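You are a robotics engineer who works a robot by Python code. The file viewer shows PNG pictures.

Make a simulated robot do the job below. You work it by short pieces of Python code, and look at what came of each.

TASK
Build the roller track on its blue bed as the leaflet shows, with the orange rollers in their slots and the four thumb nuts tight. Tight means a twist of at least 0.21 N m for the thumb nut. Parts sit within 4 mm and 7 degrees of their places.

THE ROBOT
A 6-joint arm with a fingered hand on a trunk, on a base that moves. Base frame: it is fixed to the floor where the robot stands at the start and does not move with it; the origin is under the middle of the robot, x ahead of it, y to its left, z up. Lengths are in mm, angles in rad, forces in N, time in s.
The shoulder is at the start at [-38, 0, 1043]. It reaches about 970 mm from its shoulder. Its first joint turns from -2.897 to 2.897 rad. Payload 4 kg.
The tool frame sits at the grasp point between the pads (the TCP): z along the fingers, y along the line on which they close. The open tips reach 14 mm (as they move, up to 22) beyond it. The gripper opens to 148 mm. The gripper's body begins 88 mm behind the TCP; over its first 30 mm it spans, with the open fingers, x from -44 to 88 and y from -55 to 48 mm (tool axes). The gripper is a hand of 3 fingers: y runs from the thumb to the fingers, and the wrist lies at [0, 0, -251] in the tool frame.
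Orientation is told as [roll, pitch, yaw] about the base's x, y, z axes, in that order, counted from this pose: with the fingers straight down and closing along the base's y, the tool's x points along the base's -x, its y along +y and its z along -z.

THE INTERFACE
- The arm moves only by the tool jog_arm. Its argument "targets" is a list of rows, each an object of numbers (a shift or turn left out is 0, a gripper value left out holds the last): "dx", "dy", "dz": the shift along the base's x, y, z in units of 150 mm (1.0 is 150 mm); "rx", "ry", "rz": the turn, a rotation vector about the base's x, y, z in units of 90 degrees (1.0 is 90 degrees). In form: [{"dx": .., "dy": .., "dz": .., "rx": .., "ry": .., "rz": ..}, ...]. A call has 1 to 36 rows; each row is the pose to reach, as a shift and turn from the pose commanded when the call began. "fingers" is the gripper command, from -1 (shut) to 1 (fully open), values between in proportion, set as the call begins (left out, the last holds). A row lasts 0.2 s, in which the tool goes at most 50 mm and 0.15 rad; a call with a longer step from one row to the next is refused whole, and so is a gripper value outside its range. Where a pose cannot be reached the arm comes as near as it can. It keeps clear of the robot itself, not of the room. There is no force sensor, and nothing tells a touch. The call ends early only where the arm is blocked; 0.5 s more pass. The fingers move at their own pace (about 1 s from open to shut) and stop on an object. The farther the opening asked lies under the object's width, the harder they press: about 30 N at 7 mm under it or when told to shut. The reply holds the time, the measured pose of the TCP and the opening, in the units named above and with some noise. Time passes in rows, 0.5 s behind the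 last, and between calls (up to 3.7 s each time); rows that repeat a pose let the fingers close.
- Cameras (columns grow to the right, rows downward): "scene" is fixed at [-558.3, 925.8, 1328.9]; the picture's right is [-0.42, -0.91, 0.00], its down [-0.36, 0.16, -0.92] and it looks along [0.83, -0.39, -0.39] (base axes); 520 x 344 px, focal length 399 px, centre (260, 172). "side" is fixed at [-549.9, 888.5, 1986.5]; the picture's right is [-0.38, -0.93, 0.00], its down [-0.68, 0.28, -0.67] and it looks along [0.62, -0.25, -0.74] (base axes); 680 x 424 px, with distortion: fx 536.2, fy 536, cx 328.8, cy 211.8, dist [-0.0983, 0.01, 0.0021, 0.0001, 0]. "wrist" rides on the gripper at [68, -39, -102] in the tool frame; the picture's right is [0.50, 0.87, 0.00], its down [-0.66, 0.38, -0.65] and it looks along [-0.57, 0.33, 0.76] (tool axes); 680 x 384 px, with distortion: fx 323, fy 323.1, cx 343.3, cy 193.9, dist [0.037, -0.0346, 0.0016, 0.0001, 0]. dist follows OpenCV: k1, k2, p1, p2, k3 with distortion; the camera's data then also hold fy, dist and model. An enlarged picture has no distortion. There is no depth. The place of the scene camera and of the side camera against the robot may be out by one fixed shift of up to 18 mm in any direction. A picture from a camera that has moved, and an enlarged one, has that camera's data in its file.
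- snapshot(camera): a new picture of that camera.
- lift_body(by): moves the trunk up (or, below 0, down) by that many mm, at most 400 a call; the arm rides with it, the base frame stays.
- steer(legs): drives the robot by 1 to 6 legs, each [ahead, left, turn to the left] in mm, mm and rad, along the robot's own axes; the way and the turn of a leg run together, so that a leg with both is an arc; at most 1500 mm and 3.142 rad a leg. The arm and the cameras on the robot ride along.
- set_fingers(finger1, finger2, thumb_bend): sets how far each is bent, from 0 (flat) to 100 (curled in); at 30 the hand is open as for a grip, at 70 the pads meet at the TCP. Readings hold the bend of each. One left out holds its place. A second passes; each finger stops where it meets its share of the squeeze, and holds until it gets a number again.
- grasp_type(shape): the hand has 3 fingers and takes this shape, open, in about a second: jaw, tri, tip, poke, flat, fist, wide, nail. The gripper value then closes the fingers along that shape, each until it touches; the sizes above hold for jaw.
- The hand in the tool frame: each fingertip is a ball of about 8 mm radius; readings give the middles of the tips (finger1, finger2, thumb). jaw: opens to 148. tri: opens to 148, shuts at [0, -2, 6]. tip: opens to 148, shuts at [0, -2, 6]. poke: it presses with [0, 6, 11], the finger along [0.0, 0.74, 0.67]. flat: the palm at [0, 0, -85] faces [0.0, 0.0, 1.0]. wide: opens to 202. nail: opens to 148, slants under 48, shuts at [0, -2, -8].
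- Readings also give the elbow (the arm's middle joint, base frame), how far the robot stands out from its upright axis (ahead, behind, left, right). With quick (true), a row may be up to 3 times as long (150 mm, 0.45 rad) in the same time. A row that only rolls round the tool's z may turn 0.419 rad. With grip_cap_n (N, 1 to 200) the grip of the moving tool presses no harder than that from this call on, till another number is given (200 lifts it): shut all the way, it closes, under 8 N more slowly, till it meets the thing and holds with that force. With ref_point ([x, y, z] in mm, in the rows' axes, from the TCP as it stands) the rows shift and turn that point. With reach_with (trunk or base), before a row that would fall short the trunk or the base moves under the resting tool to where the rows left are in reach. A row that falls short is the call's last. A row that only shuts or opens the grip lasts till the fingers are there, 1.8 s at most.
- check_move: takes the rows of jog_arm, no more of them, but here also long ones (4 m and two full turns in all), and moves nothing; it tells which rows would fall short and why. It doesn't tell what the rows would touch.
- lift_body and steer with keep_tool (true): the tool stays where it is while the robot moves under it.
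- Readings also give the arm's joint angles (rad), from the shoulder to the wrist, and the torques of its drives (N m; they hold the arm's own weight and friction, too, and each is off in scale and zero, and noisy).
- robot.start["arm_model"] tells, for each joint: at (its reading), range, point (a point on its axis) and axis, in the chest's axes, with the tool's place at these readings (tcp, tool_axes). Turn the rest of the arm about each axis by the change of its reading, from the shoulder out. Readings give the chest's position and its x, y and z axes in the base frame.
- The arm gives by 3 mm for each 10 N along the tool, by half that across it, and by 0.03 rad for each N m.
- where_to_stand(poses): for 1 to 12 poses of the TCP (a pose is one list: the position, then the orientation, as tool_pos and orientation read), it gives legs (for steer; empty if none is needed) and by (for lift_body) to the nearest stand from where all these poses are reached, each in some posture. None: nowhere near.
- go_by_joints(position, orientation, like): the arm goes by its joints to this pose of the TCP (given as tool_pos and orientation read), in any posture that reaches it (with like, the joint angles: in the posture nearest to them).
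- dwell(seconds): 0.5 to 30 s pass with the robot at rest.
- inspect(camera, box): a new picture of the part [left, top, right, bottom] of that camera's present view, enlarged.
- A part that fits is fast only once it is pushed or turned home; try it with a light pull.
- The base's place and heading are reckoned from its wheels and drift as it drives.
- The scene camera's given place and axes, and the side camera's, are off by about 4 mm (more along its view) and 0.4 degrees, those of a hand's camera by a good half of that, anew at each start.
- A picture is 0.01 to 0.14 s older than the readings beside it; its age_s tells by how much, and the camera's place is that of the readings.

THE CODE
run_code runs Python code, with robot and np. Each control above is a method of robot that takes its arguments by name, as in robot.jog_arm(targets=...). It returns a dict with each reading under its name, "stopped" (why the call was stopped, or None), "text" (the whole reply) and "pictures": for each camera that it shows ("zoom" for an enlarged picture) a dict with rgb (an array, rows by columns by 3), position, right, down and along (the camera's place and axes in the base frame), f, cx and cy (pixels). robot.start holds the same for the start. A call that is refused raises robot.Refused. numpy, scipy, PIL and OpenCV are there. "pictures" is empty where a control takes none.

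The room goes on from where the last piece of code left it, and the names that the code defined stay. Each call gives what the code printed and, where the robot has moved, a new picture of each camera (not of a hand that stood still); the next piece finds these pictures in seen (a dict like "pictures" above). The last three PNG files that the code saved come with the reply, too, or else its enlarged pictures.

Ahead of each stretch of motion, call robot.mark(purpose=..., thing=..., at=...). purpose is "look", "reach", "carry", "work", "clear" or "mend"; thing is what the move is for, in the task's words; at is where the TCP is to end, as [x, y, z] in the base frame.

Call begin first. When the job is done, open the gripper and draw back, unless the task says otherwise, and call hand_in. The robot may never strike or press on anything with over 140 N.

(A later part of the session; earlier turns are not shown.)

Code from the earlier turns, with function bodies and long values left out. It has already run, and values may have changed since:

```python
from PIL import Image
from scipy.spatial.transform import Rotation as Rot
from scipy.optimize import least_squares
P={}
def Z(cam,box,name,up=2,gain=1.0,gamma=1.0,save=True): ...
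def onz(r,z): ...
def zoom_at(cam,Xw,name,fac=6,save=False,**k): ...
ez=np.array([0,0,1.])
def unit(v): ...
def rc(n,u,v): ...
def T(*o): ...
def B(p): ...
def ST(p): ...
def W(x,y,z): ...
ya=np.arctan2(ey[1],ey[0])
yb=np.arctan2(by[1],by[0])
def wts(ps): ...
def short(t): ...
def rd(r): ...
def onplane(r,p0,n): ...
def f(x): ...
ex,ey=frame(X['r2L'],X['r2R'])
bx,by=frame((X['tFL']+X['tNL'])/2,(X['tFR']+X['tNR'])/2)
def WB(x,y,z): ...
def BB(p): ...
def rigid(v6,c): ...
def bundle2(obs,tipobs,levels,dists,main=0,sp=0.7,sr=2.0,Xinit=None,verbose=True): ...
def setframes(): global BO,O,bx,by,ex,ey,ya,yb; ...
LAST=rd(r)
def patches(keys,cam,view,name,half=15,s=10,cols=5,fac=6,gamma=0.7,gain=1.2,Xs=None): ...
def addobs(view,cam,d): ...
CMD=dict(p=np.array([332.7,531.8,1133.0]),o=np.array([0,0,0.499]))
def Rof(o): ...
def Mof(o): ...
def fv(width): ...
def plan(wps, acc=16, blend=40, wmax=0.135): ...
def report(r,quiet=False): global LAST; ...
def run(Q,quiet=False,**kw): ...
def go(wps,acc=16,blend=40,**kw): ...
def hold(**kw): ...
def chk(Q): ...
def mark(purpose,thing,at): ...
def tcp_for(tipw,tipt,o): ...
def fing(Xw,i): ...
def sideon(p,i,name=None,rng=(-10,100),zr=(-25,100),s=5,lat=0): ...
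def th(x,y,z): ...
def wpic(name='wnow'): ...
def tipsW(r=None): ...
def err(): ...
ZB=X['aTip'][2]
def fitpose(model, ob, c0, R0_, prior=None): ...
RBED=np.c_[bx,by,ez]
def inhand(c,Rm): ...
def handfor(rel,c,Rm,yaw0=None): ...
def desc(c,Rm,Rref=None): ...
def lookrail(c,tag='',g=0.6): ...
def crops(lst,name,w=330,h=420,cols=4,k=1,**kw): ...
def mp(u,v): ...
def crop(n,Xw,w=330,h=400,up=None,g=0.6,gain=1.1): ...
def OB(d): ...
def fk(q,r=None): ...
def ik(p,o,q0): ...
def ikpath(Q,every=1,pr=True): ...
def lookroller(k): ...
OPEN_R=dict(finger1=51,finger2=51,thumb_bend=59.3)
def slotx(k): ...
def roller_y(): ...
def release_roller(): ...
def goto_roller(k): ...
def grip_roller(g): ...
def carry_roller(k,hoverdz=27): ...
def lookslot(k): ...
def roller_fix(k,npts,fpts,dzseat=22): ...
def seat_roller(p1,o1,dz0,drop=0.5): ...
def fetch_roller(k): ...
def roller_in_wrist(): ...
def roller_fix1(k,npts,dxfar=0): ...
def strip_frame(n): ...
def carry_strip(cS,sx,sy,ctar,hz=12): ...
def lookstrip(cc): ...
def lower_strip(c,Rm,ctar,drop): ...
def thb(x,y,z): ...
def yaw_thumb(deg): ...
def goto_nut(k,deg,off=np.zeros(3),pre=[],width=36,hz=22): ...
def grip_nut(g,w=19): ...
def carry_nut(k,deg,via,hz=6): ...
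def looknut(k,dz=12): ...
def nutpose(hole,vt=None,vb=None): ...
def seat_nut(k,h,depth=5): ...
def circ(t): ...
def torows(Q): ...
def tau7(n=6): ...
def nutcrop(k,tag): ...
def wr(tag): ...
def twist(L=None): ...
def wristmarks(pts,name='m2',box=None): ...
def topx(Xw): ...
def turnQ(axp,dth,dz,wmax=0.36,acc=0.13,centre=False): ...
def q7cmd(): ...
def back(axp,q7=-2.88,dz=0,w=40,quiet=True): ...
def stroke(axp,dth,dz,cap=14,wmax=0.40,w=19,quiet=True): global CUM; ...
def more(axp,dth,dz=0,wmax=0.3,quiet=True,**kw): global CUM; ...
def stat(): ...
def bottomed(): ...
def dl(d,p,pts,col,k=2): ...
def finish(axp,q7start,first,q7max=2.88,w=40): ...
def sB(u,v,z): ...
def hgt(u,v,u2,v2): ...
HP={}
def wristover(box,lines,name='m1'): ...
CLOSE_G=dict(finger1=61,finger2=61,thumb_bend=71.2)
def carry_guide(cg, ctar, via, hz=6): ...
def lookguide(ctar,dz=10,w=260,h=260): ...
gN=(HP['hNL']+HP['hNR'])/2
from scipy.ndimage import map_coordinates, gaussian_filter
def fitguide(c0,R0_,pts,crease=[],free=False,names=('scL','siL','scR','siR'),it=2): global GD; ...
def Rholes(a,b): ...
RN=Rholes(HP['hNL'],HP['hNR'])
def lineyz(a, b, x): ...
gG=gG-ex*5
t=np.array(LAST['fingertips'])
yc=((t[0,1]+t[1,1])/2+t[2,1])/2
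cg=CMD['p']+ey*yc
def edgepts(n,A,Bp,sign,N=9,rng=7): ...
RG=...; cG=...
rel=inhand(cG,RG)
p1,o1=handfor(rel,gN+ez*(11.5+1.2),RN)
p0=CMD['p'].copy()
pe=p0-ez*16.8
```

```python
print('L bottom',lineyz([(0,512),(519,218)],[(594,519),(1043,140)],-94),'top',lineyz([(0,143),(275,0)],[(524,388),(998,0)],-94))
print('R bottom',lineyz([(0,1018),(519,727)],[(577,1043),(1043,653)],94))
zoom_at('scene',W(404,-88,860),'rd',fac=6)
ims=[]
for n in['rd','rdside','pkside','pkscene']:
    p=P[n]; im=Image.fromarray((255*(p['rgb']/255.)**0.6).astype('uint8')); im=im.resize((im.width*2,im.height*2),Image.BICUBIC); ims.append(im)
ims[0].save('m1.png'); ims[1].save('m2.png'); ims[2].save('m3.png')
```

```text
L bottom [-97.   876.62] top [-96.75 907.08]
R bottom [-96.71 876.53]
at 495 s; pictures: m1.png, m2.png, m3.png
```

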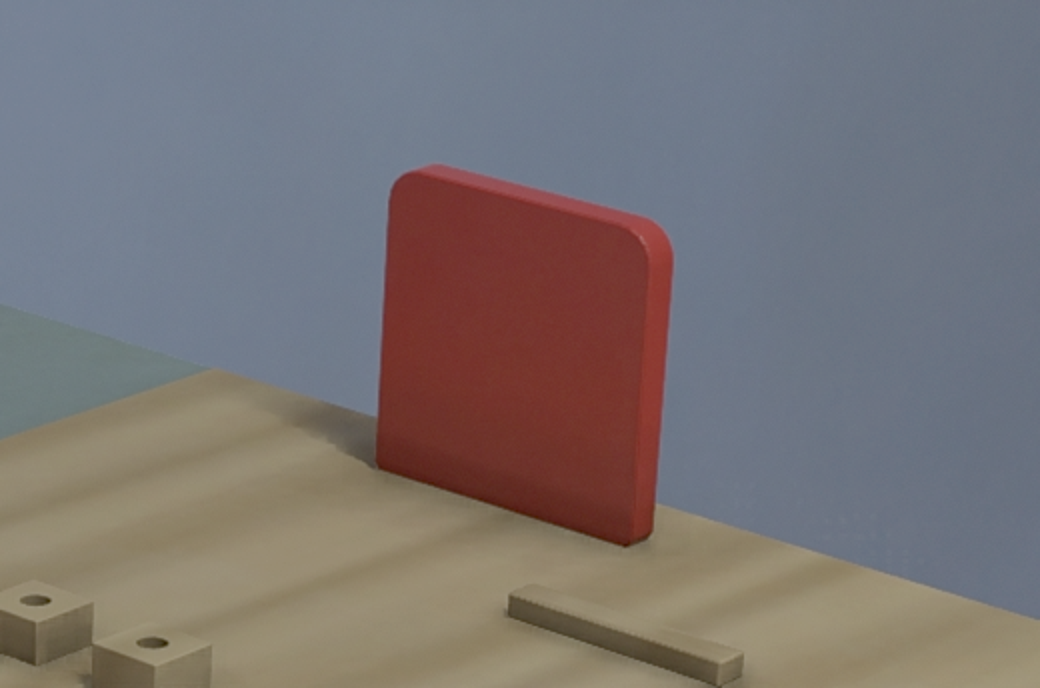

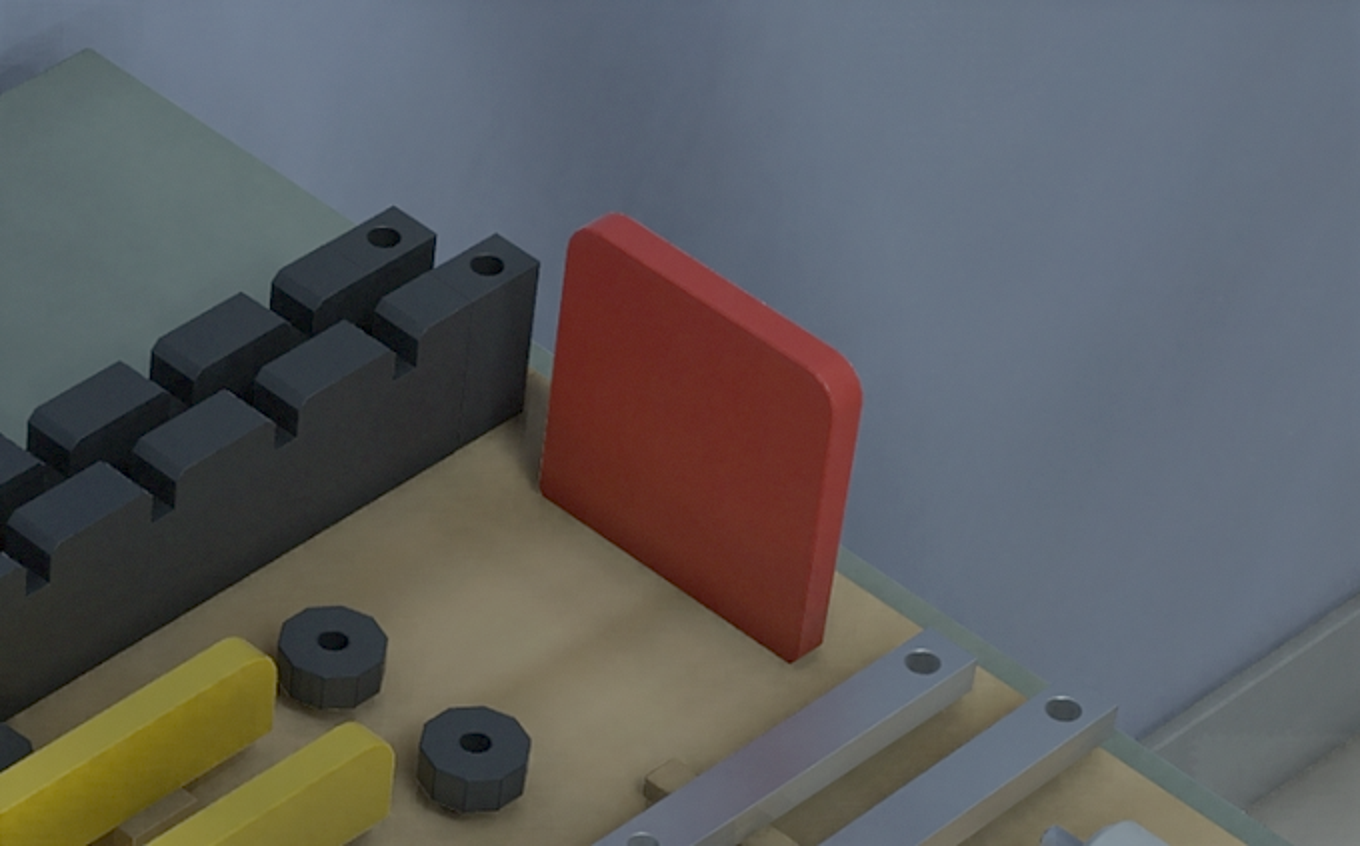

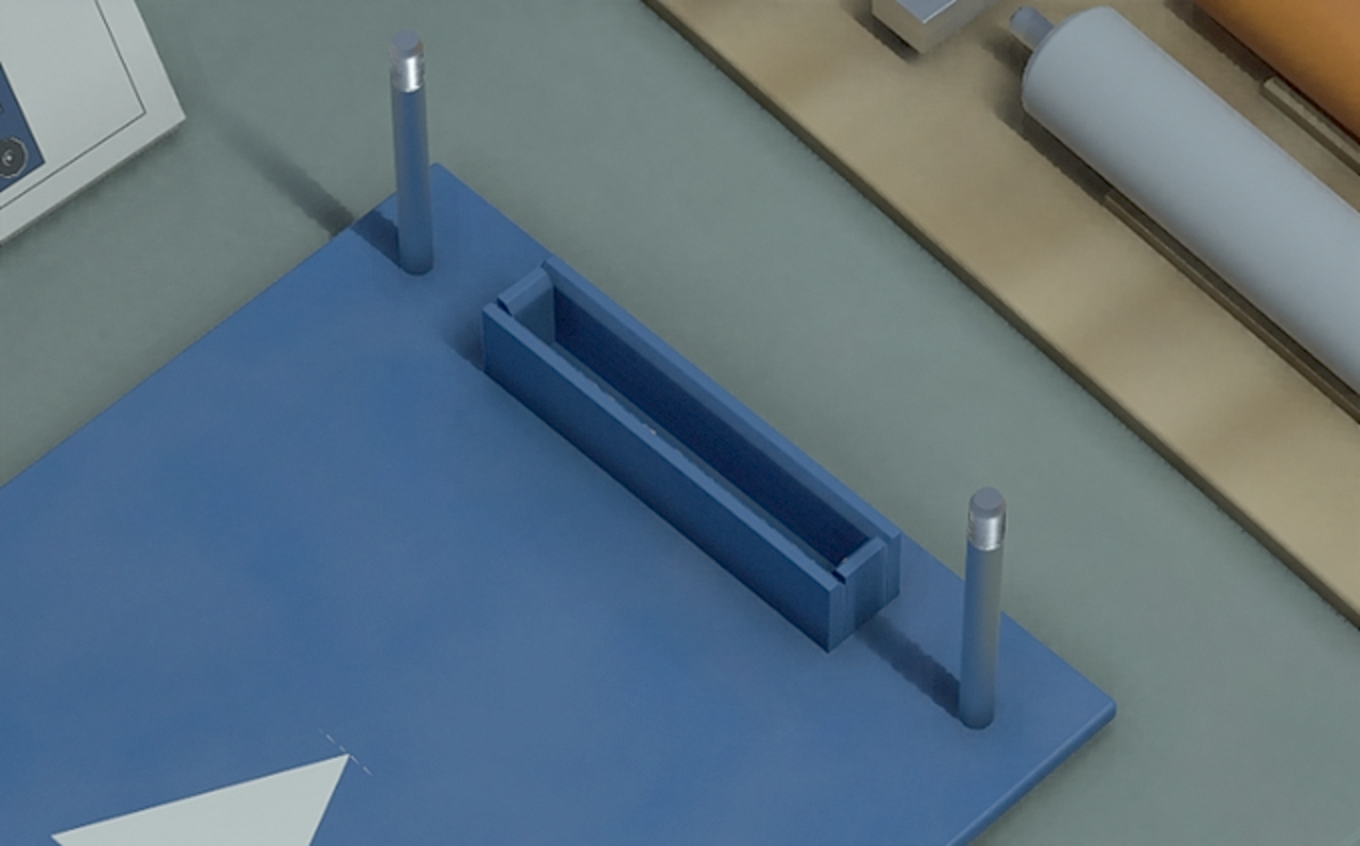

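```python
for a,b in[((378,468),(541,492)),((629,546),(790,662)),((652,535),(822,643))]:
    q,e=T(('rd',)+a,('rdside',)+b); print(B(q),e,B(onz(rc('rd',*a),807.7)),B(onz(rc('rdside',*b),807.7)))
# faces: intersect with plane x=const
def onx(r,x): return B(onplane(r,W(x,0,0),ex))
for n,pts in[('rd',[(390,200),(384,330),(648,262),(638,410),(430,174),(600,220)]),('rdside',[(566,262),(552,380),(831,420),(812,550),(610,241),(780,351)])]:
    print(n,[onx(rc(n,*uv),399.5) for uv in pts])
for uv in[(485,372),(829,653),(899,595)]: print(BB(onz(rc('pkside',*uv),ZB)))
ims[3].save('m3.png')
```

```text
[401.05 -37.73 807.5 ] [0.14, 0.14] [400.68 -38.2  807.7 ] [400.78 -37.77 807.7 ]
[ 400.53 -135.32  808.15] [0.51, 0.51] [ 401.74 -135.08  807.7 ] [ 400.68 -134.58  807.7 ]
[ 412.53 -135.57  808.56] [0.05, 0.05] [ 414.4 -134.2  807.7] [ 413.36 -135.02  807.7 ]
rd [array([399.5 , -38.33, 895.84]), array([399.5 , -38.65, 853.82]), array([ 399.5 , -135.89,  897.99]), array([ 399.5 , -136.26,  852.  ]), array([399.5 , -53.29, 907.32]), array([ 399.5 , -117.63,  906.84])]
rdside [array([399.5 , -37.93, 891.07]), array([399.5 , -37.96, 849.44]), array([ 399.5 , -136.07,  895.83]), array([ 399.5 , -136.76,  850.63]), array([399.5 , -52.56, 906.91]), array([ 399.5 , -115.69,  906.98])]
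[193.91  55.4  808.71]
[193.81 -55.58 808.71]
[216.16 -55.66 808.71]
at 495 s; pictures: m3.png
```

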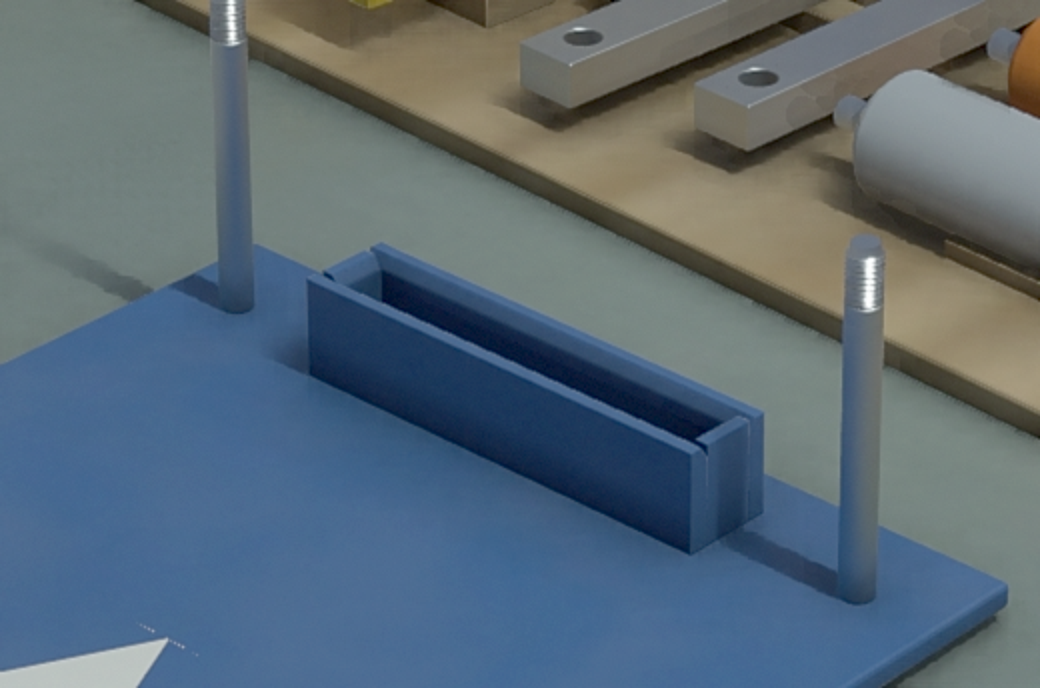

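```python
for a,b in[((311,375),(485,372)),((691,553),(829,653)),((763,512),(899,595)),((307,277),(484,309)),((692,453),(829,588)),((764,413),(900,535)),((381,243),(550,257))]:
    q,e=T(('pkscene',)+a,('pkside',)+b); print(BB(q),e)
for xx in(399.5,400.5,401.5):
    print(xx,onx(rc('rd',515,197),xx),onx(rc('rdside',695,296),xx))
# back top edge
for xx in(411,412,413): print(xx,onx(rc('rd',550,190),xx),onx(rc('rdside',740,287),xx))
st=W(406.3,-86.8,903); pk=WB(205,0,904)
for deg in(180,0):
    y=yaw_thumb(deg); print(deg,y,ik(st,np.array([0,0,y]),np.array(LAST['joint angles'])),ik(st+ez*35,np.array([0,0,y]),np.array(LAST['joint angles'])),ik(pk,np.array([0,0,y]),np.array(LAST['joint angles'])),ik(pk+ez*105,np.array([0,0,y]),np.array(LAST['joint angles'])))
print(np.linalg.norm(st[:2]-[-6,330]), B(pk), np.degrees(yb-ya))
```

```text
[194.12  55.43 808.48] [0.14, 0.14]
[193.43 -56.   809.5 ] [0.04, 0.04]
[215.97 -55.98 809.2 ] [0.1, 0.1]
[193.48  54.65 833.23] [0.22, 0.22]
[194.34 -54.98 832.17] [0.24, 0.24]
[215.03 -56.56 833.3 ] [0.16, 0.16]
[215.03  54.38 833.27] [0.45, 0.45]
399.5 [399.5  -85.94 907.08] [399.5  -84.42 906.94]
400.5 [400.5  -85.18 906.71] [400.5  -83.63 905.95]
401.5 [401.5  -84.43 906.33] [401.5  -82.84 904.96]
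411 [411.   -90.13 907.78] [411.   -90.24 907.54]
412 [412.   -89.39 907.42] [412.   -89.46 906.56]
413 [413.   -88.64 907.05] [413.   -88.68 905.58]
180 -2.8177372010251713 [0.79 0.98 0.   1.05 0.09 1.04 0.91] [0.8  0.93 0.   1.04 0.09 1.1  0.91] [-0.23  0.37  0.    2.26 -0.07  0.4   2.03] [-0.24  0.13  0.    2.21 -0.04  0.7   2.01]
0 0.3238554525646216 [ 0.79  0.97  0.    1.05 -3.05 -1.04  0.91] [ 0.8   0.93  0.    1.04 -3.05 -1.1   0.91] [-0.23  0.37  0.    2.26 -0.07  0.4  -1.11] [-0.24  0.13  0.    2.21 -0.04  0.7  -1.13]
647.9833684617952 [-120.22 -282.37  904.  ] 3.9913848513972456
at 495 s; pictures: none, as the robot has not moved
```

```python
p0=CMD['p'].copy()
mark('clear','yellow guide',p0+ez*40)
report(robot.set_fingers(**OPEN_R))
yS=yaw_thumb(180); gS=W(405.9-3.5,-87.1,895); hov=gS+ez*38
Q=plan([(p0+ez*26,None,10,5),(p0+ez*58+ex*8,None,28),(hov+ez*32-ex*20-ey*8,[0,0,yS],45),(hov,[0,0,yS],14)],blend=45); q=ikpath(Q,pr=False); print(len(Q),q[-1],q[:,3].max(),q[:,5].min())
mark('reach','red end stop',gS); run(Q)
wristover([100,0,600,282],[[W(x,y,907.2) for y in np.linspace(-124,-50,8)] for x in(400.1,411.7)]+[[W(400.1,y,z) for y in np.linspace(-136.2,-38.1,8)] for z in(807.7,)]+[[W(400.1,y,z) for z in np.linspace(807.7,895,8)] for y in(-136.2,-38.1)],'m2')
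```

```text
t 495.7 stop None pos [94.5, 725.6, 898.3] err [0.66 0.26 0.48] rot [-5.45  2.69 -1.29]  w 48.5 
  tips [[38.0, 21.6, 6.0], [-38.0, 22.1, 5.6], [0.5, -27.9, 5.9]] bend [51.0, 51.0, 59.0] q [-0.801, 0.469, 0.0, 2.147, -0.222, 0.428, 1.091] tau [-1.07, -12.97, -0.15, -4.84, 0.09, -0.07, -0.08]
24 [0.79 0.93 0.   1.06 0.09 1.08 0.92] 2.34394091240609 0.44228756317211054
t 501.0 stop None pos [612.3, 139.6, 932.2] err [ 1.63  0.2  -0.8 ] rot [-0.02  6.32  1.73]  w 47.1 
  tips [[37.6, 20.1, 6.2], [-38.0, 22.1, 5.6], [0.5, -27.9, 5.9]] bend [51.0, 51.0, 59.0] q [0.789, 0.934, 0.0, 1.042, 0.086, 1.094, 0.92] tau [0.79, -19.59, 0.3, -7.89, 0.09, -0.06, -0.09]
at 501 s; pictures: scene, wrist, side, m2.png
```

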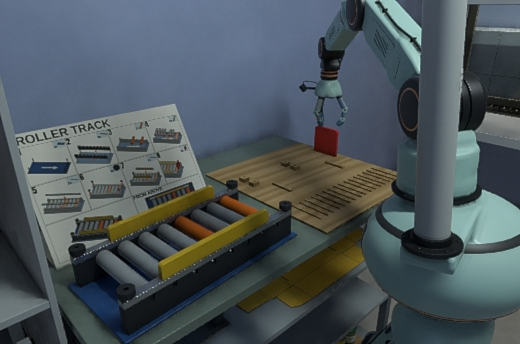

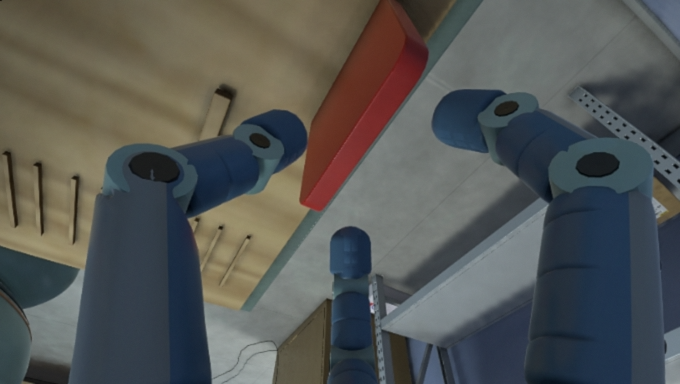

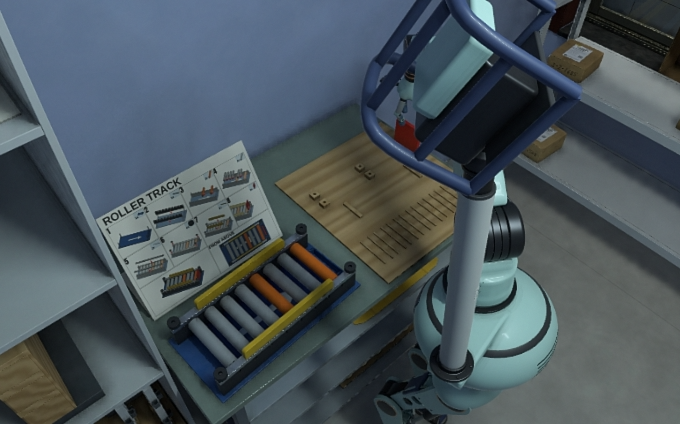

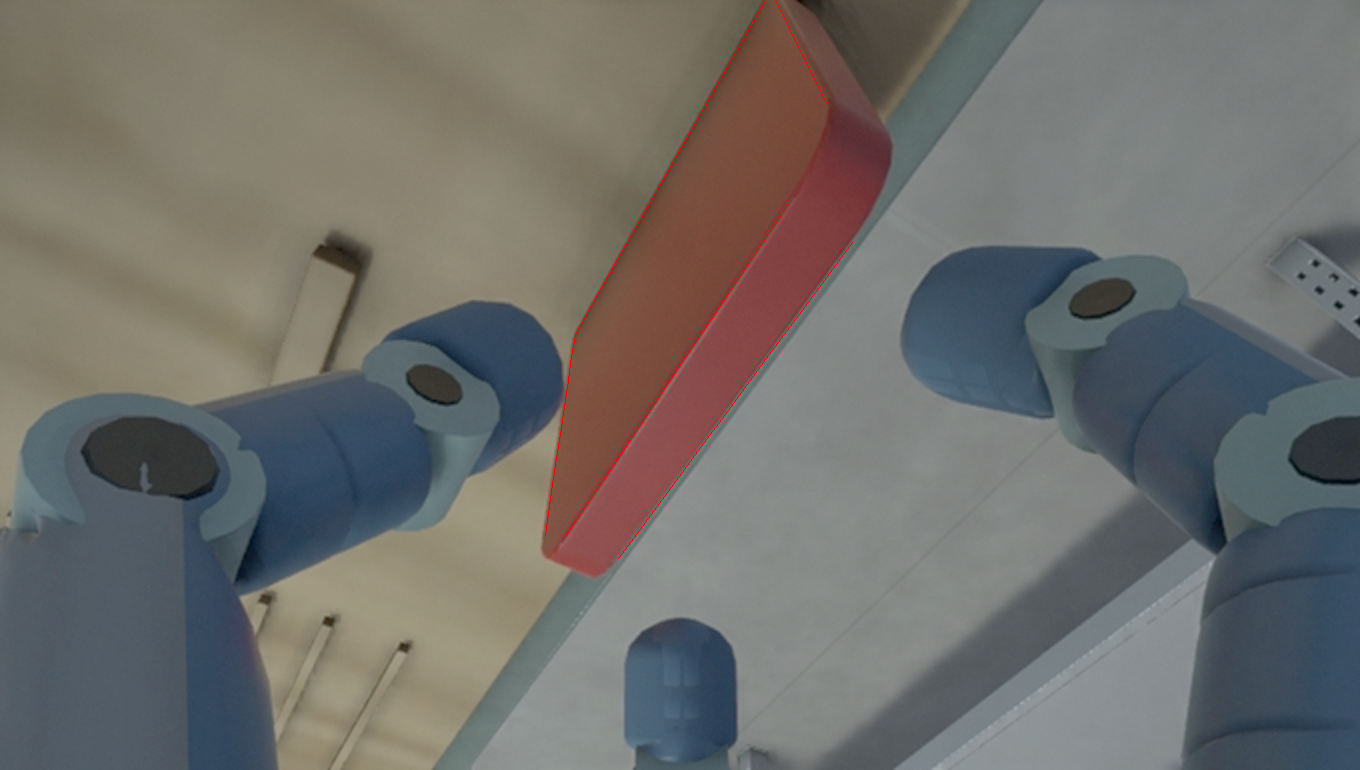

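```python
tcp=np.array(P['wN']['position'])-Mof(CMD['o'])@np.array([67.5,-39,-100.5]); print(B(tcp),B(CMD['p']))
c=405.55-B(tcp)[0]; gS=gS+ex*np.clip(c-3.5,-1.5,1.5); print(c)
go([(gS+ez*30,None,8,2),(gS,None,8)])
assert err()[2]<3
report(robot.set_fingers(**CLOSE_G))
```

```text
[402.13 -84.01 934.8 ] [402.4 -87.1 933. ]
3.42234592783268
t 502.3 stop None pos [611.8, 139.6, 895.3] err [1.15 0.12 0.3 ] rot [-1.28  3.79  3.74]  w 47.1 
  tips [[37.6, 20.1, 6.2], [-38.0, 22.1, 5.6], [0.5, -27.9, 5.9]] bend [51.0, 51.0, 59.0] q [0.785, 0.986, 0.0, 1.052, 0.089, 1.03, 0.916] tau [1.05, -19.18, 0.23, -7.57, 0.07, -0.14, -0.07]
t 503.5 stop None pos [611.8, 139.7, 895.7] err [1.15 0.22 0.7 ] rot [-1.28  3.79  3.74]  w 16.4 
  tips [[22.1, 14.8, 6.6], [-22.3, 15.3, 7.4], [0.6, -7.8, 6.6]] bend [60.0, 60.0, 70.0] q [0.785, 0.984, 0.0, 1.054, 0.089, 1.03, 0.916] tau [1.3, -19.34, 0.29, -7.51, 0.05, -0.02, -0.06]
at 503 s; pictures: scene, wrist, side
```

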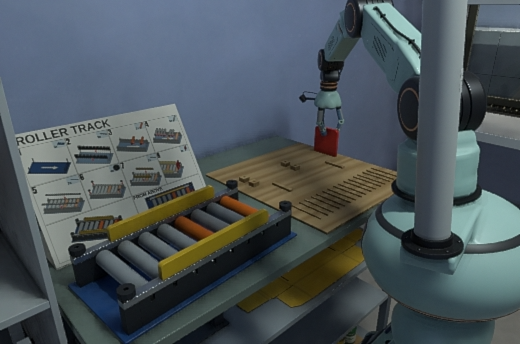

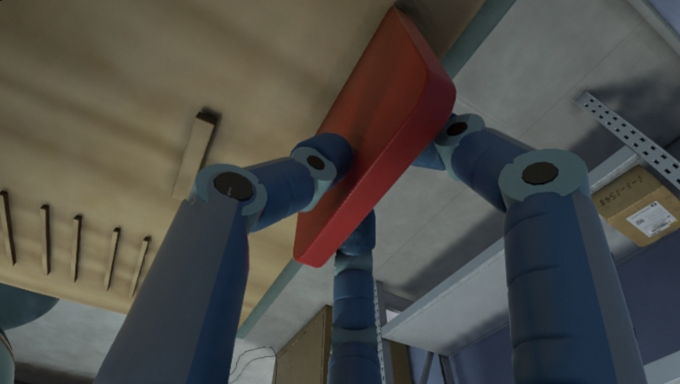

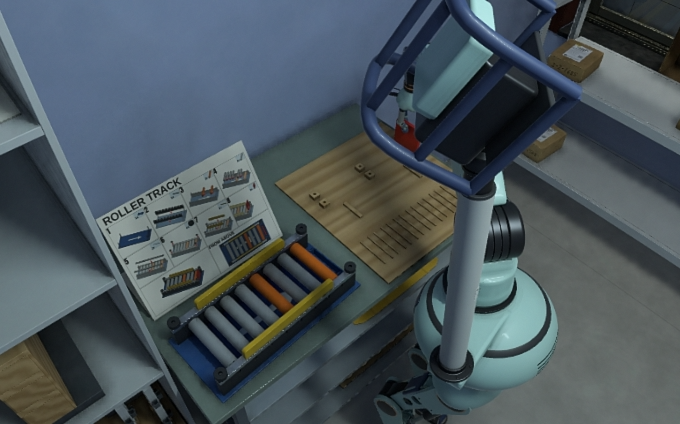

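```python
cS=W(405.6,-87.1,807.7); rel=inhand(cS,np.c_[ex,ey,ez]); PK=WB(204.9,-0.2,833.1)
hov,oh=handfor(rel,PK+ez*7,RBED); p0=CMD['p'].copy()
mark('carry','red end stop',hov-ez*31.4)
Q=plan([(p0+ez*10,None,7,4),(p0+ez*52-ex*8,None,22),(hov+bx*95+by*8+ez*20,oh,38),(hov+ez*15+bx*3,oh,24,18),(hov,oh,10)],acc=10,blend=45); q=ikpath(Q,pr=False); print('rows',len(Q),q[:,3].max(),q[:,5].min(),q[-1])
run(Q)
def lookstop(z):
    for cam in['scene','side']: zoom_at(cam,WB(205,0,z),cam[:2]+'S',fac=6)
    for n in['scS','siS']:
        p=P[n]; im=Image.fromarray((255*(p['rgb']/255.)**0.6).astype('uint8')); im.resize((im.width*2,im.height*2),Image.BICUBIC).save(n+'.png')
    wristover([200,0,560,203],[[WB(x,y,833.1) for x,y in[(193.8,-55.8),(216,-55.8),(216,55.4),(193.8,55.4),(193.8,-55.8)]]],'m2')
lookstop(885)
```

```text
rows 21 2.282095491911138 0.4644632045909652 [-0.24  0.31  0.    2.26 -0.06  0.46  1.97]
t 508.0 stop None pos [257.8, 575.4, 927.7] err [ 0.04 -0.36  0.3 ] rot [-1.69  1.46  5.08]  w 15.7 
  tips [[20.7, 14.5, 5.9], [-21.1, 13.3, 6.5], [-0.2, -8.4, 6.2]] bend [61.0, 61.0, 69.0] q [-0.237, 0.318, 0.0, 2.253, -0.058, 0.464, 1.962] tau [-0.16, -10.98, 0.09, -5.42, 0.13, -0.05, 0.02]
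at 508 s; pictures: scene, wrist, side, scS.png, siS.png, m2.png
```

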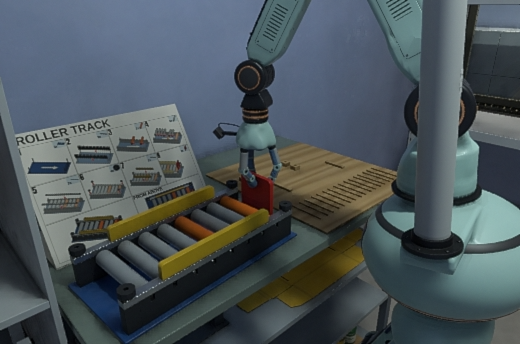

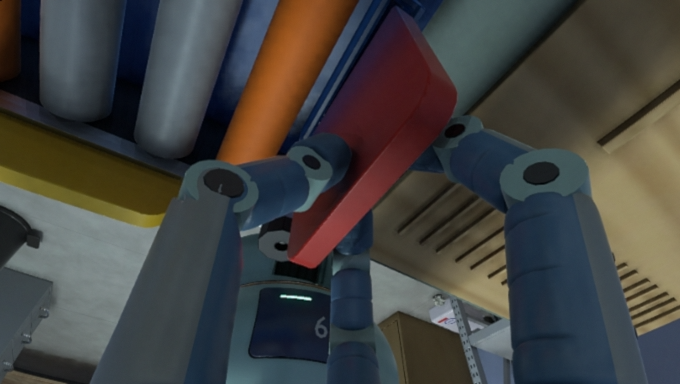

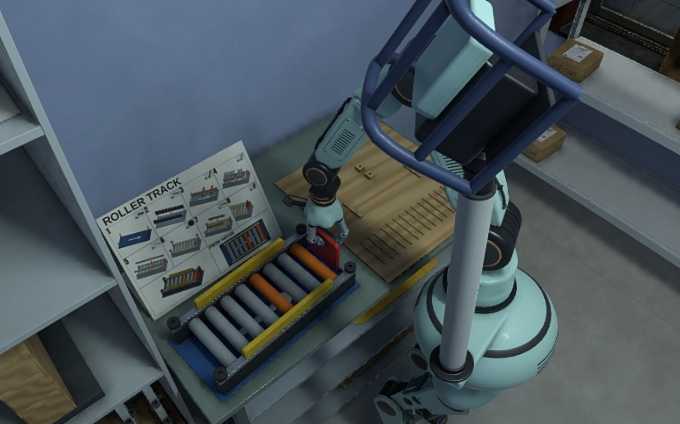

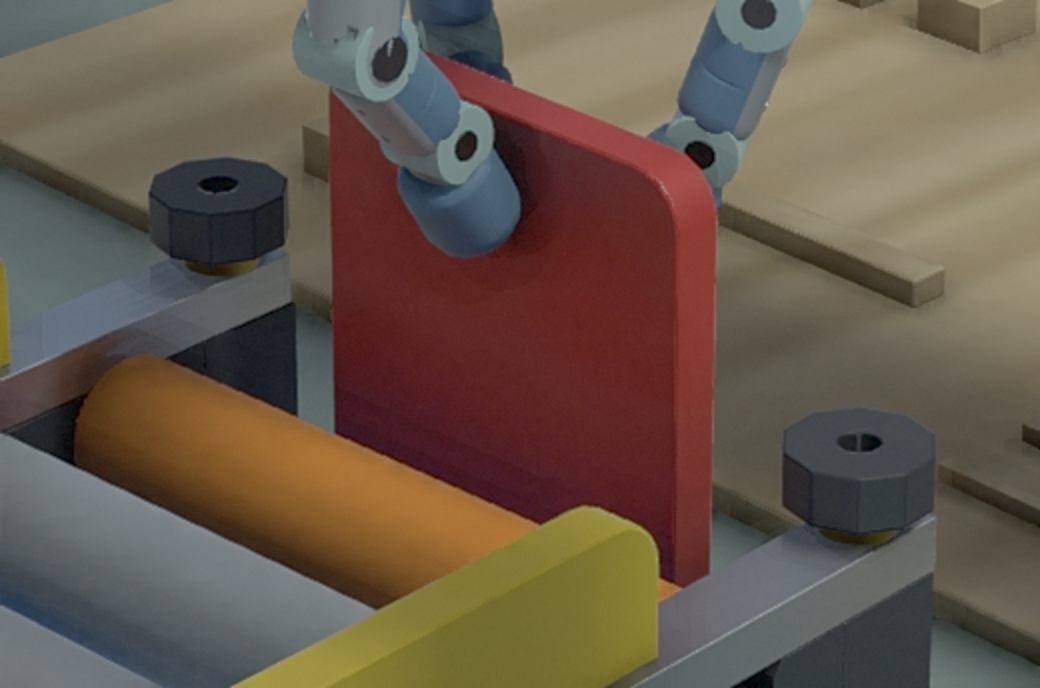

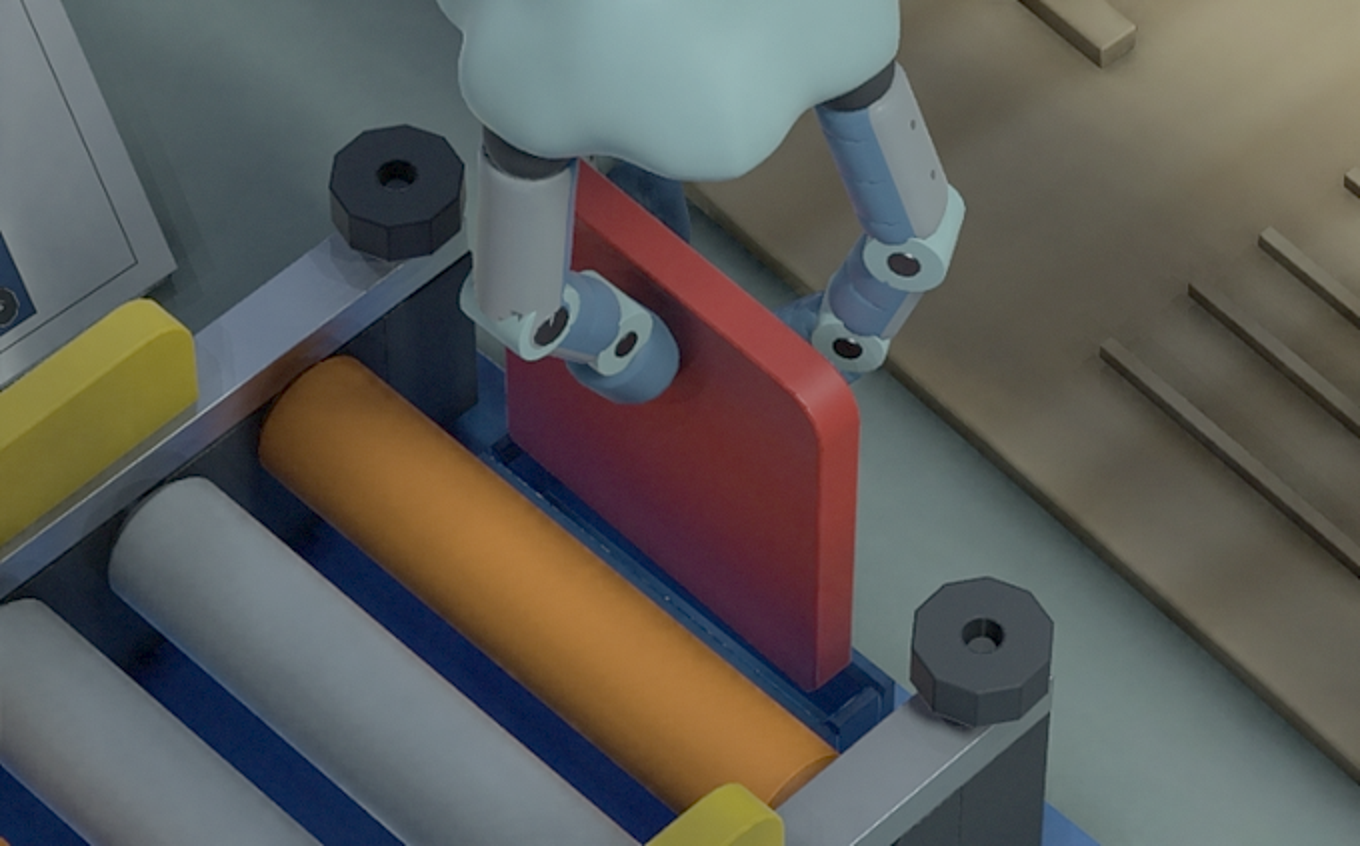

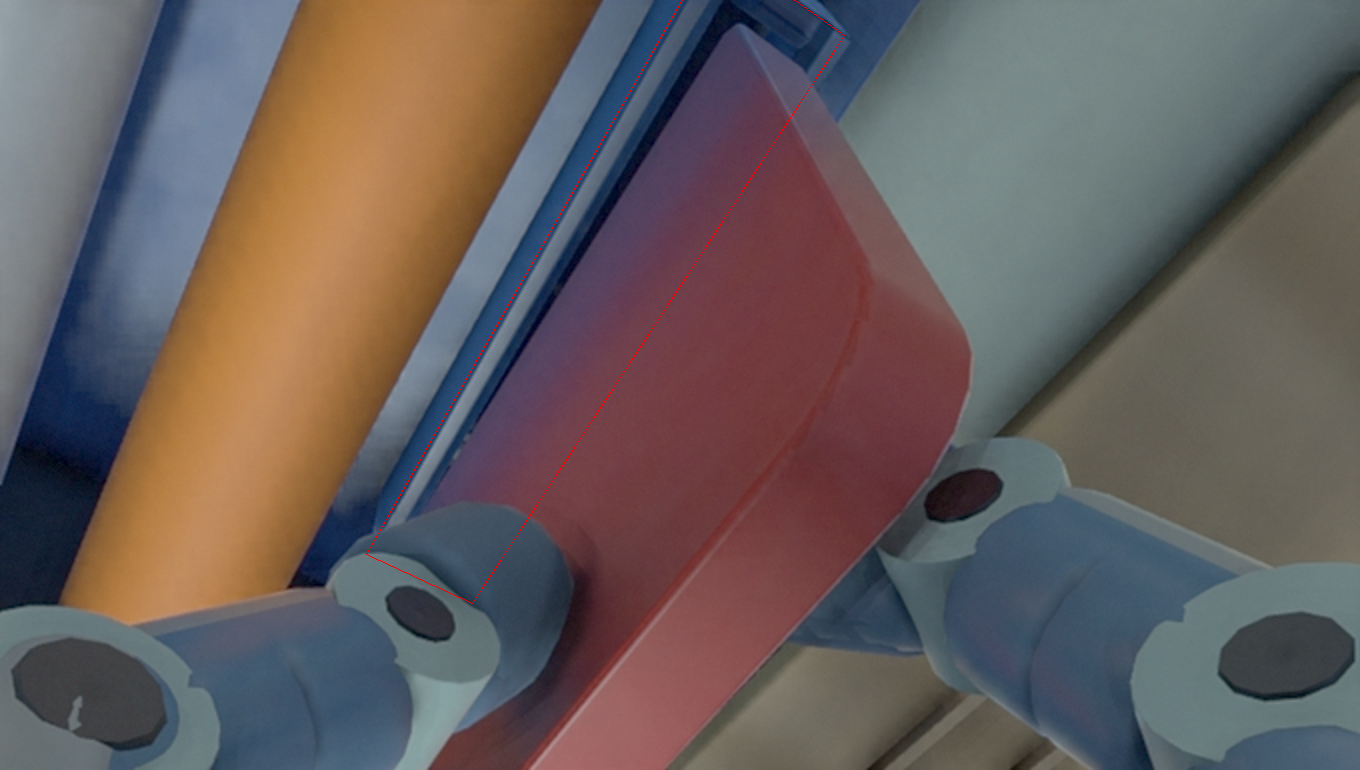

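```python
t_,w_,H_=5.7,49.05,99.5
LN={'Vfn':((-t_,-w_,0),2),'Vbn':((t_,-w_,0),2),'Vff':((-t_,w_,0),2),'Vbf':((t_,w_,0),2),'Tf':((-t_,0,H_),1),'Tb':((t_,0,H_),1),'Bf':((-t_,0,0),1)}
def fitstop(ob,c0,wt={'wN':0.6}):
    obs=[(k,n,rc(n,*uv)) for n,d in ob.items() for k,l in d.items() for uv in l]
    def res(x):
        R_=Rot.from_rotvec(x[3:]/1000).as_matrix()@RBED; cc=c0+x[:3]; r=[]
        for k,n,(o,d) in obs:
            q=cc+R_@np.array(LN[k][0]); r.append((q-o)@unit(np.cross(R_[:,LN[k][1]],d))*wt.get(n,1))
        return r
    s=least_squares(res,np.zeros(6),loss='soft_l1',f_scale=0.3); print(np.round(s.fun,2))
    c=c0+s.x[:3]; Rm=Rot.from_rotvec(s.x[3:]/1000).as_matrix()@RBED; print(desc(c,Rm)); return c,Rm
ob={'scS':{'Vfn':[(678,240),(674,575)],'Vbn':[(716,240),(709,565)],'Vff':[(330,110),(335,425)],'Tf':[(480,103),(630,163)],'Tb':[(470,66),(660,142)]},
    'siS':{'Vfn':[(820,470),(816,670)],'Vbn':[(859,440),(851,650)],'Vff':[(506,360),(508,425)],'Tf':[(600,240),(780,378)],'Tb':[(600,174),(810,345)],'Bf':[(520,446),(805,686)]},
    'wN':{'Vff':[(750,45),(858,250)],'Vbf':[(812,85),(960,320)],'Tf':[(740,515),(530,765)],'Tb':[(880,545),(680,760)],'Bf':[(725,35),(440,495)]}}
cS,RS=fitstop(ob,PK+ez*7)
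_=fitstop({k:ob[k] for k in('scS','siS')},PK+ez*7)
```

```text
[ 0.19  0.43  0.1  -0.07  0.13  0.06  0.16  0.08  0.41  0.1  -0.15  0.36 -0.03  0.01 -0.12 -0.08 -1.46 -0.16 -0.44 -0.79 -0.34 -0.41 -0.25 -0.31 -0.1  -0.24
  0.28 -0.    0.39  0.29  0.1   0.13]
bed xyz [204.55   0.77 840.36]  roll,pitch,yaw deg [ 0.76 -0.24 -0.86]
[ 0.09  0.27 -0.02 -0.24  0.19  0.05 -0.04 -0.02  0.13 -0.07 -0.2   0.25 -0.09 -0.12 -0.06 -0.05 -0.8   0.55  0.16 -0.12 -0.01 -0.  ]
bed xyz [203.57  -0.3  841.44]  roll,pitch,yaw deg [ 0.92 -0.48 -0.84]
at 508 s; pictures: none, as the robot has not moved
```

```python
cS=WB(204.2,0.4,840.7); rel=inhand(cS,RS)
p1,o1=handfor(rel,PK+ez*1.5,RBED); print(RBED.T@(p1-CMD['p']),np.degrees(o1-CMD['o']))
go([(p1+ez*1.0,o1,3,1),(p1-ez*8.5,o1,3)],acc=6)
if err()[2]<2.5:
    go([(p1-ez*(1.5+24.4+2.5),o1,5)],acc=6)
lookstop(875)
```

```text
[ 1.06  0.52 -6.09] [-0.08  0.8   0.87]
t 509.7 stop None pos [259.8, 575.5, 914.1] err [1.15 0.53 1.29] rot [-0.81  3.69 -4.06]  w 16.7 
  tips [[24.0, 14.6, 7.7], [-23.1, 14.4, 5.9], [0.6, -6.7, 6.8]] bend [59.0, 59.0, 70.0] q [-0.227, 0.358, 0.0, 2.243, -0.033, 0.447, 1.922] tau [-0.61, -12.08, 0.21, -5.2, 0.16, -0.05, -0.04]
t 511.2 stop None pos [259.5, 575.4, 895.0] err [0.85 0.43 2.09] rot [-0.81  3.69 -4.06]  w 15.2 
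  tips [[20.4, 14.0, 4.9], [-20.8, 13.9, 4.5], [-0.3, -8.3, 4.4]] bend [61.0, 61.0, 69.0] q [-0.223, 0.405, 0.0, 2.246, -0.037, 0.396, 1.923] tau [-0.44, -10.73, 0.08, -4.13, 0.03, -0.22, -0.06]
at 511 s; pictures: scene, wrist, side, scS.png, siS.png, m2.png
```

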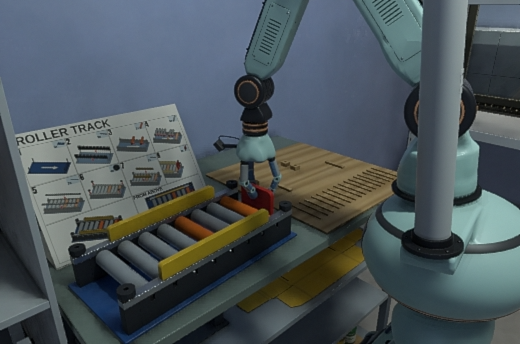

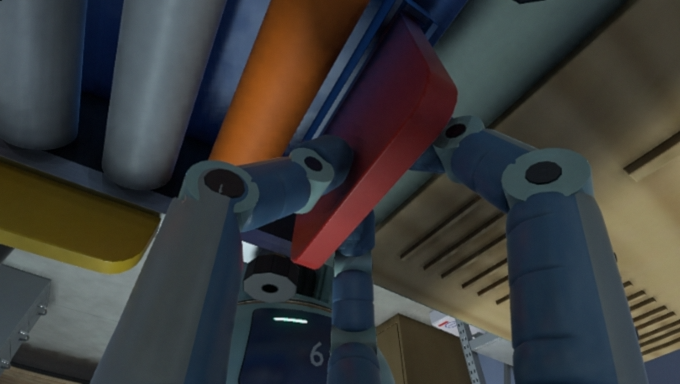

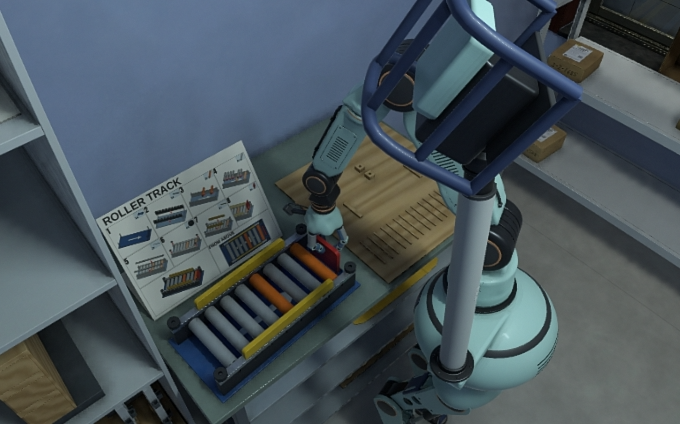

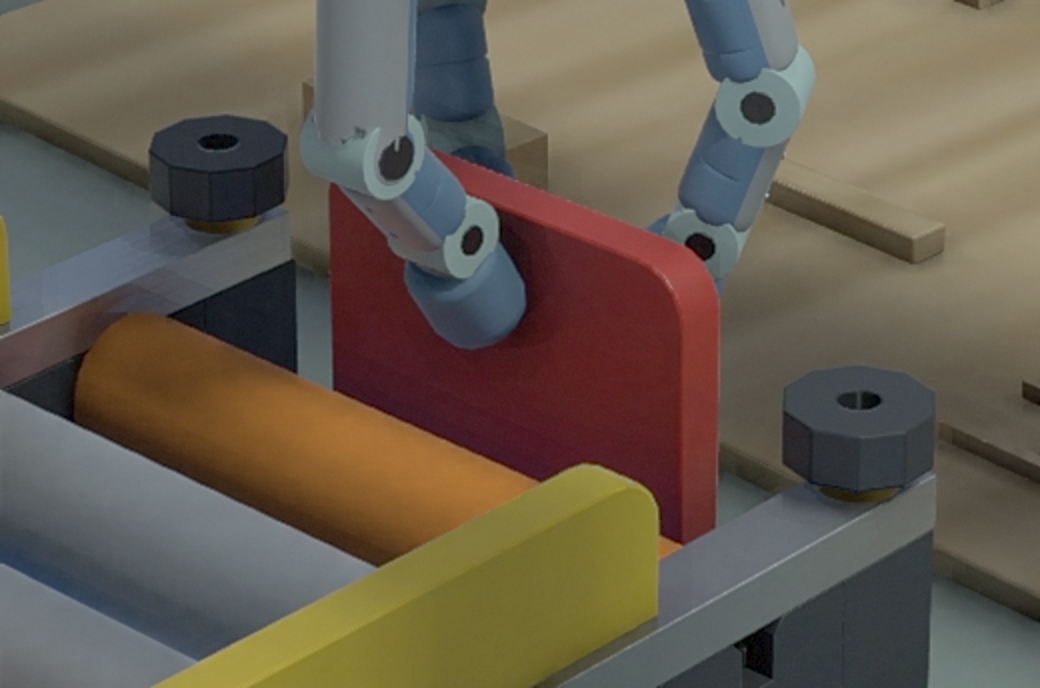

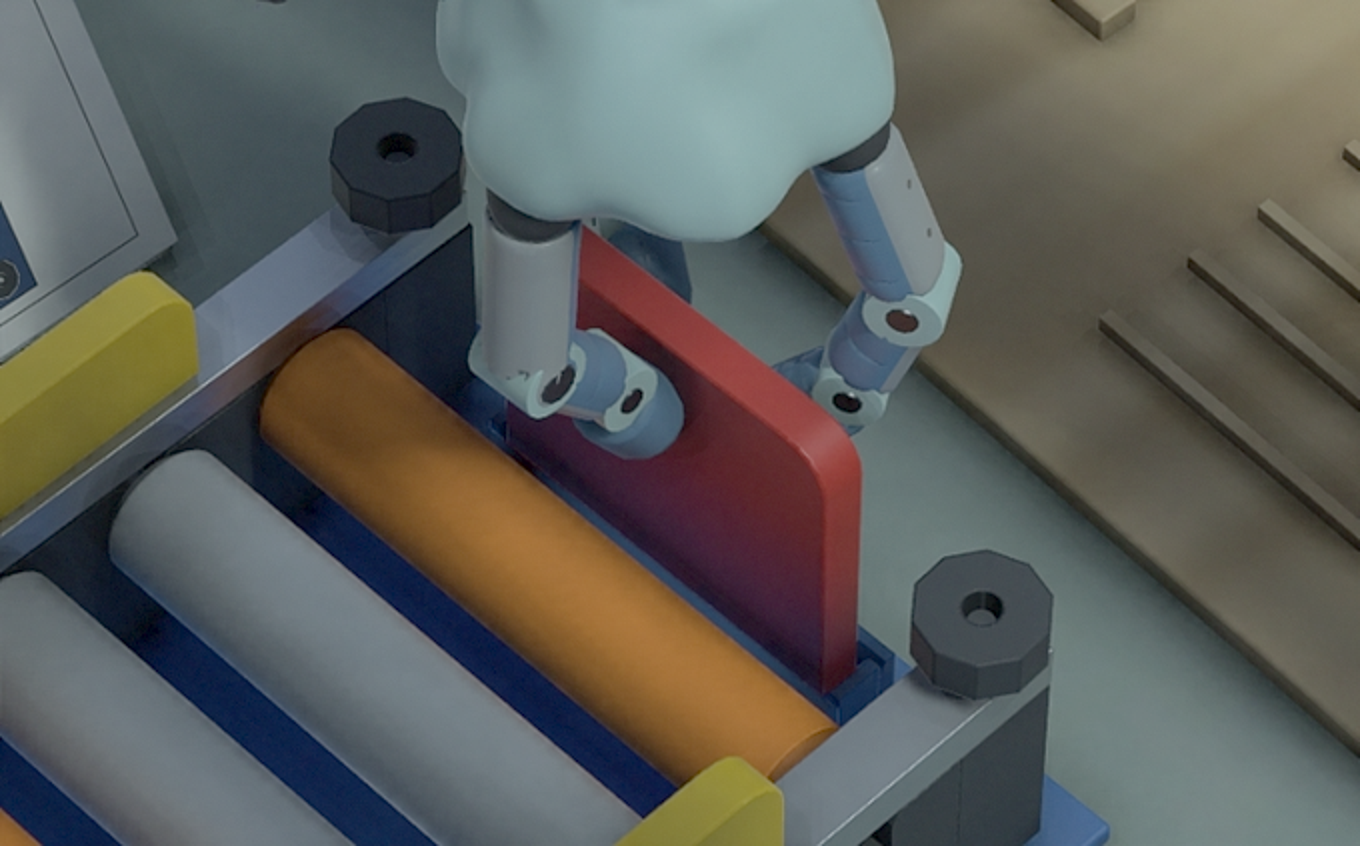

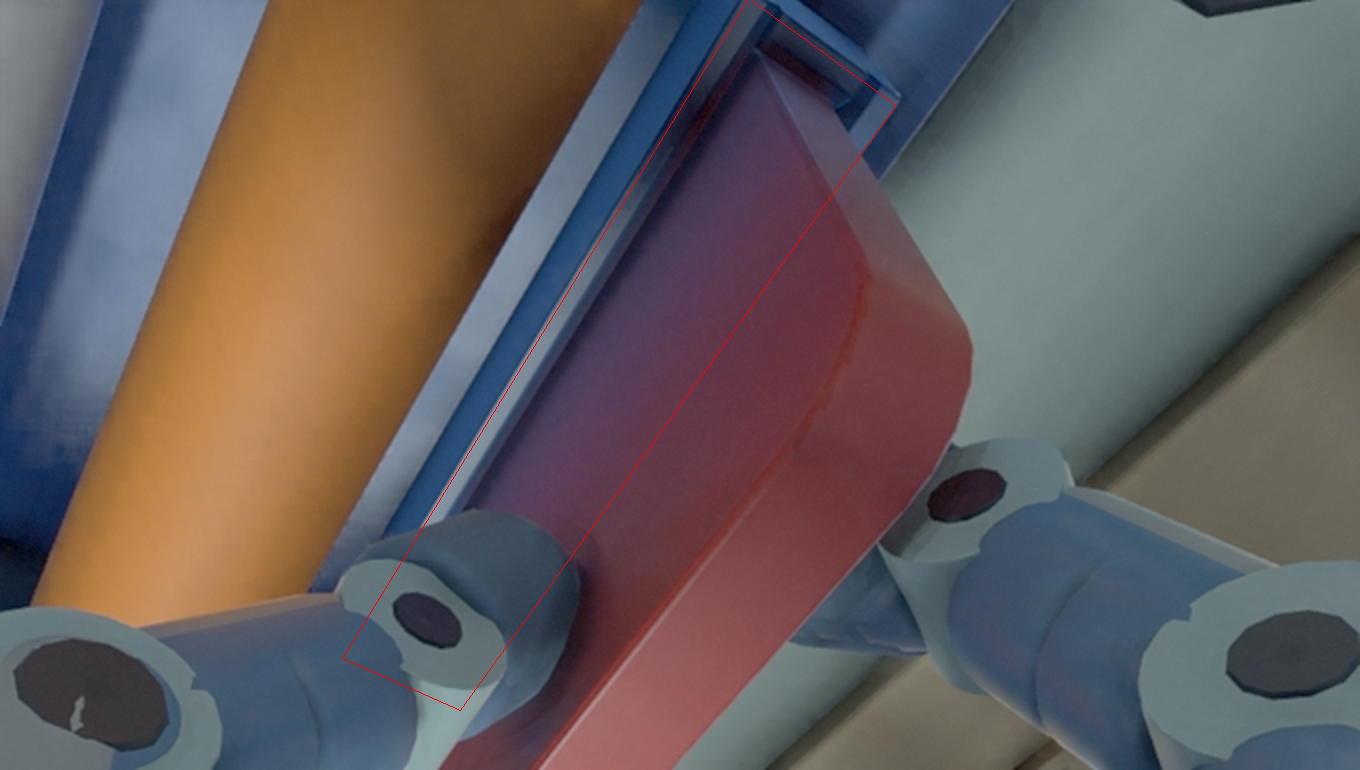

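```python
ob={'scS':{'Vfn':[(682,330),(682,530)],'Vbn':[(719,320),(716,520)],'Vff':[(330,195),(332,380)],'Tf':[(490,202),(630,256)],'Tb':[(460,160),(660,236)]},
    'siS':{'Vfn':[(823,520),(822,670)],'Vbn':[(861,480),(857,650)],'Tf':[(600,299),(780,434)],'Tb':[(600,240),(810,397)]},
    'wN':{'Vff':[(770,78),(858,250)],'Vbf':[(842,120),(960,318)],'Tf':[(740,522),(540,765)],'Tb':[(880,543),(682,760)]}}
_=fitstop(ob,PK-ez*24.4)
_=fitstop({k:ob[k] for k in('scS','siS')},PK-ez*24.4); print(ZB)
```

```text
[ 0.23  0.35  0.29 -0.06  0.63 -0.16  0.38  0.51 -0.1   0.1  -0.25 -0.05  0.05 -0.07 -0.75 -0.33 -0.54 -0.17 -0.06 -0.66 -0.04 -0.46  0.33 -0.04  0.06 -0.14]
bed xyz [206.92   1.84 808.72]  roll,pitch,yaw deg [ 0.55 -1.04  1.05]
[ 0.02  0.29  0.05 -0.16  0.37 -0.19  0.17  0.01  0.01 -0.21 -0.35  0.09 -0.1   0.02 -0.29 -0.02  0.04  0.24]
bed xyz [204.16  -0.6  809.49]  roll,pitch,yaw deg [-0.09  0.01  0.87]
808.710520932281
at 511 s; pictures: none, as the robot has not moved
```

```python
p0=CMD['p'].copy(); pe=W(40,-270,1030)
mark('clear','red end stop',pe)
report(robot.set_fingers(**OPEN_R))
Q=plan([(p0+ez*36,None,12,6),(p0+ez*80+ex*10,None,30),(pe,[0,0,CMD['o'][2]],40)],blend=45); q=ikpath(Q,pr=False); print(len(Q),q[-1])
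run(Q)
Z('side',[150,205,385,410],'f1',gamma=0.65)
Z('scene',[55,165,315,342],'f2',gamma=0.65)
```

```text
t 512.4 stop None pos [257.6, 575.6, 892.2] err [-1.05  0.63 -0.71] rot [-0.81  3.69 -4.06]  w 48.0 
  tips [[37.7, 22.6, 6.5], [-37.4, 22.1, 6.5], [0.5, -29.2, 6.1]] bend [51.0, 51.0, 59.0] q [-0.223, 0.408, 0.0, 2.248, -0.037, 0.393, 1.922] tau [-0.51, -11.86, 0.16, -4.93, 0.11, -0.08, -0.01]
10 [0.22 0.05 0.   2.24 0.04 0.75 1.41]
t 514.8 stop None pos [322.8, 423.4, 1031.4] err [ 0.84 -1.36  1.4 ] rot [ 3.67  1.58 -3.02]  w 48.1 
  tips [[37.7, 22.6, 6.5], [-37.4, 22.1, 6.5], [0.5, -29.2, 6.1]] bend [51.0, 51.0, 59.0] q [0.23, 0.047, 0.0, 2.236, 0.042, 0.752, 1.405] tau [-0.62, -8.67, 0.55, -7.18, 0.01, 0.02, -0.01]
at 515 s; pictures: scene, wrist, side, f1.png, f2.png
```

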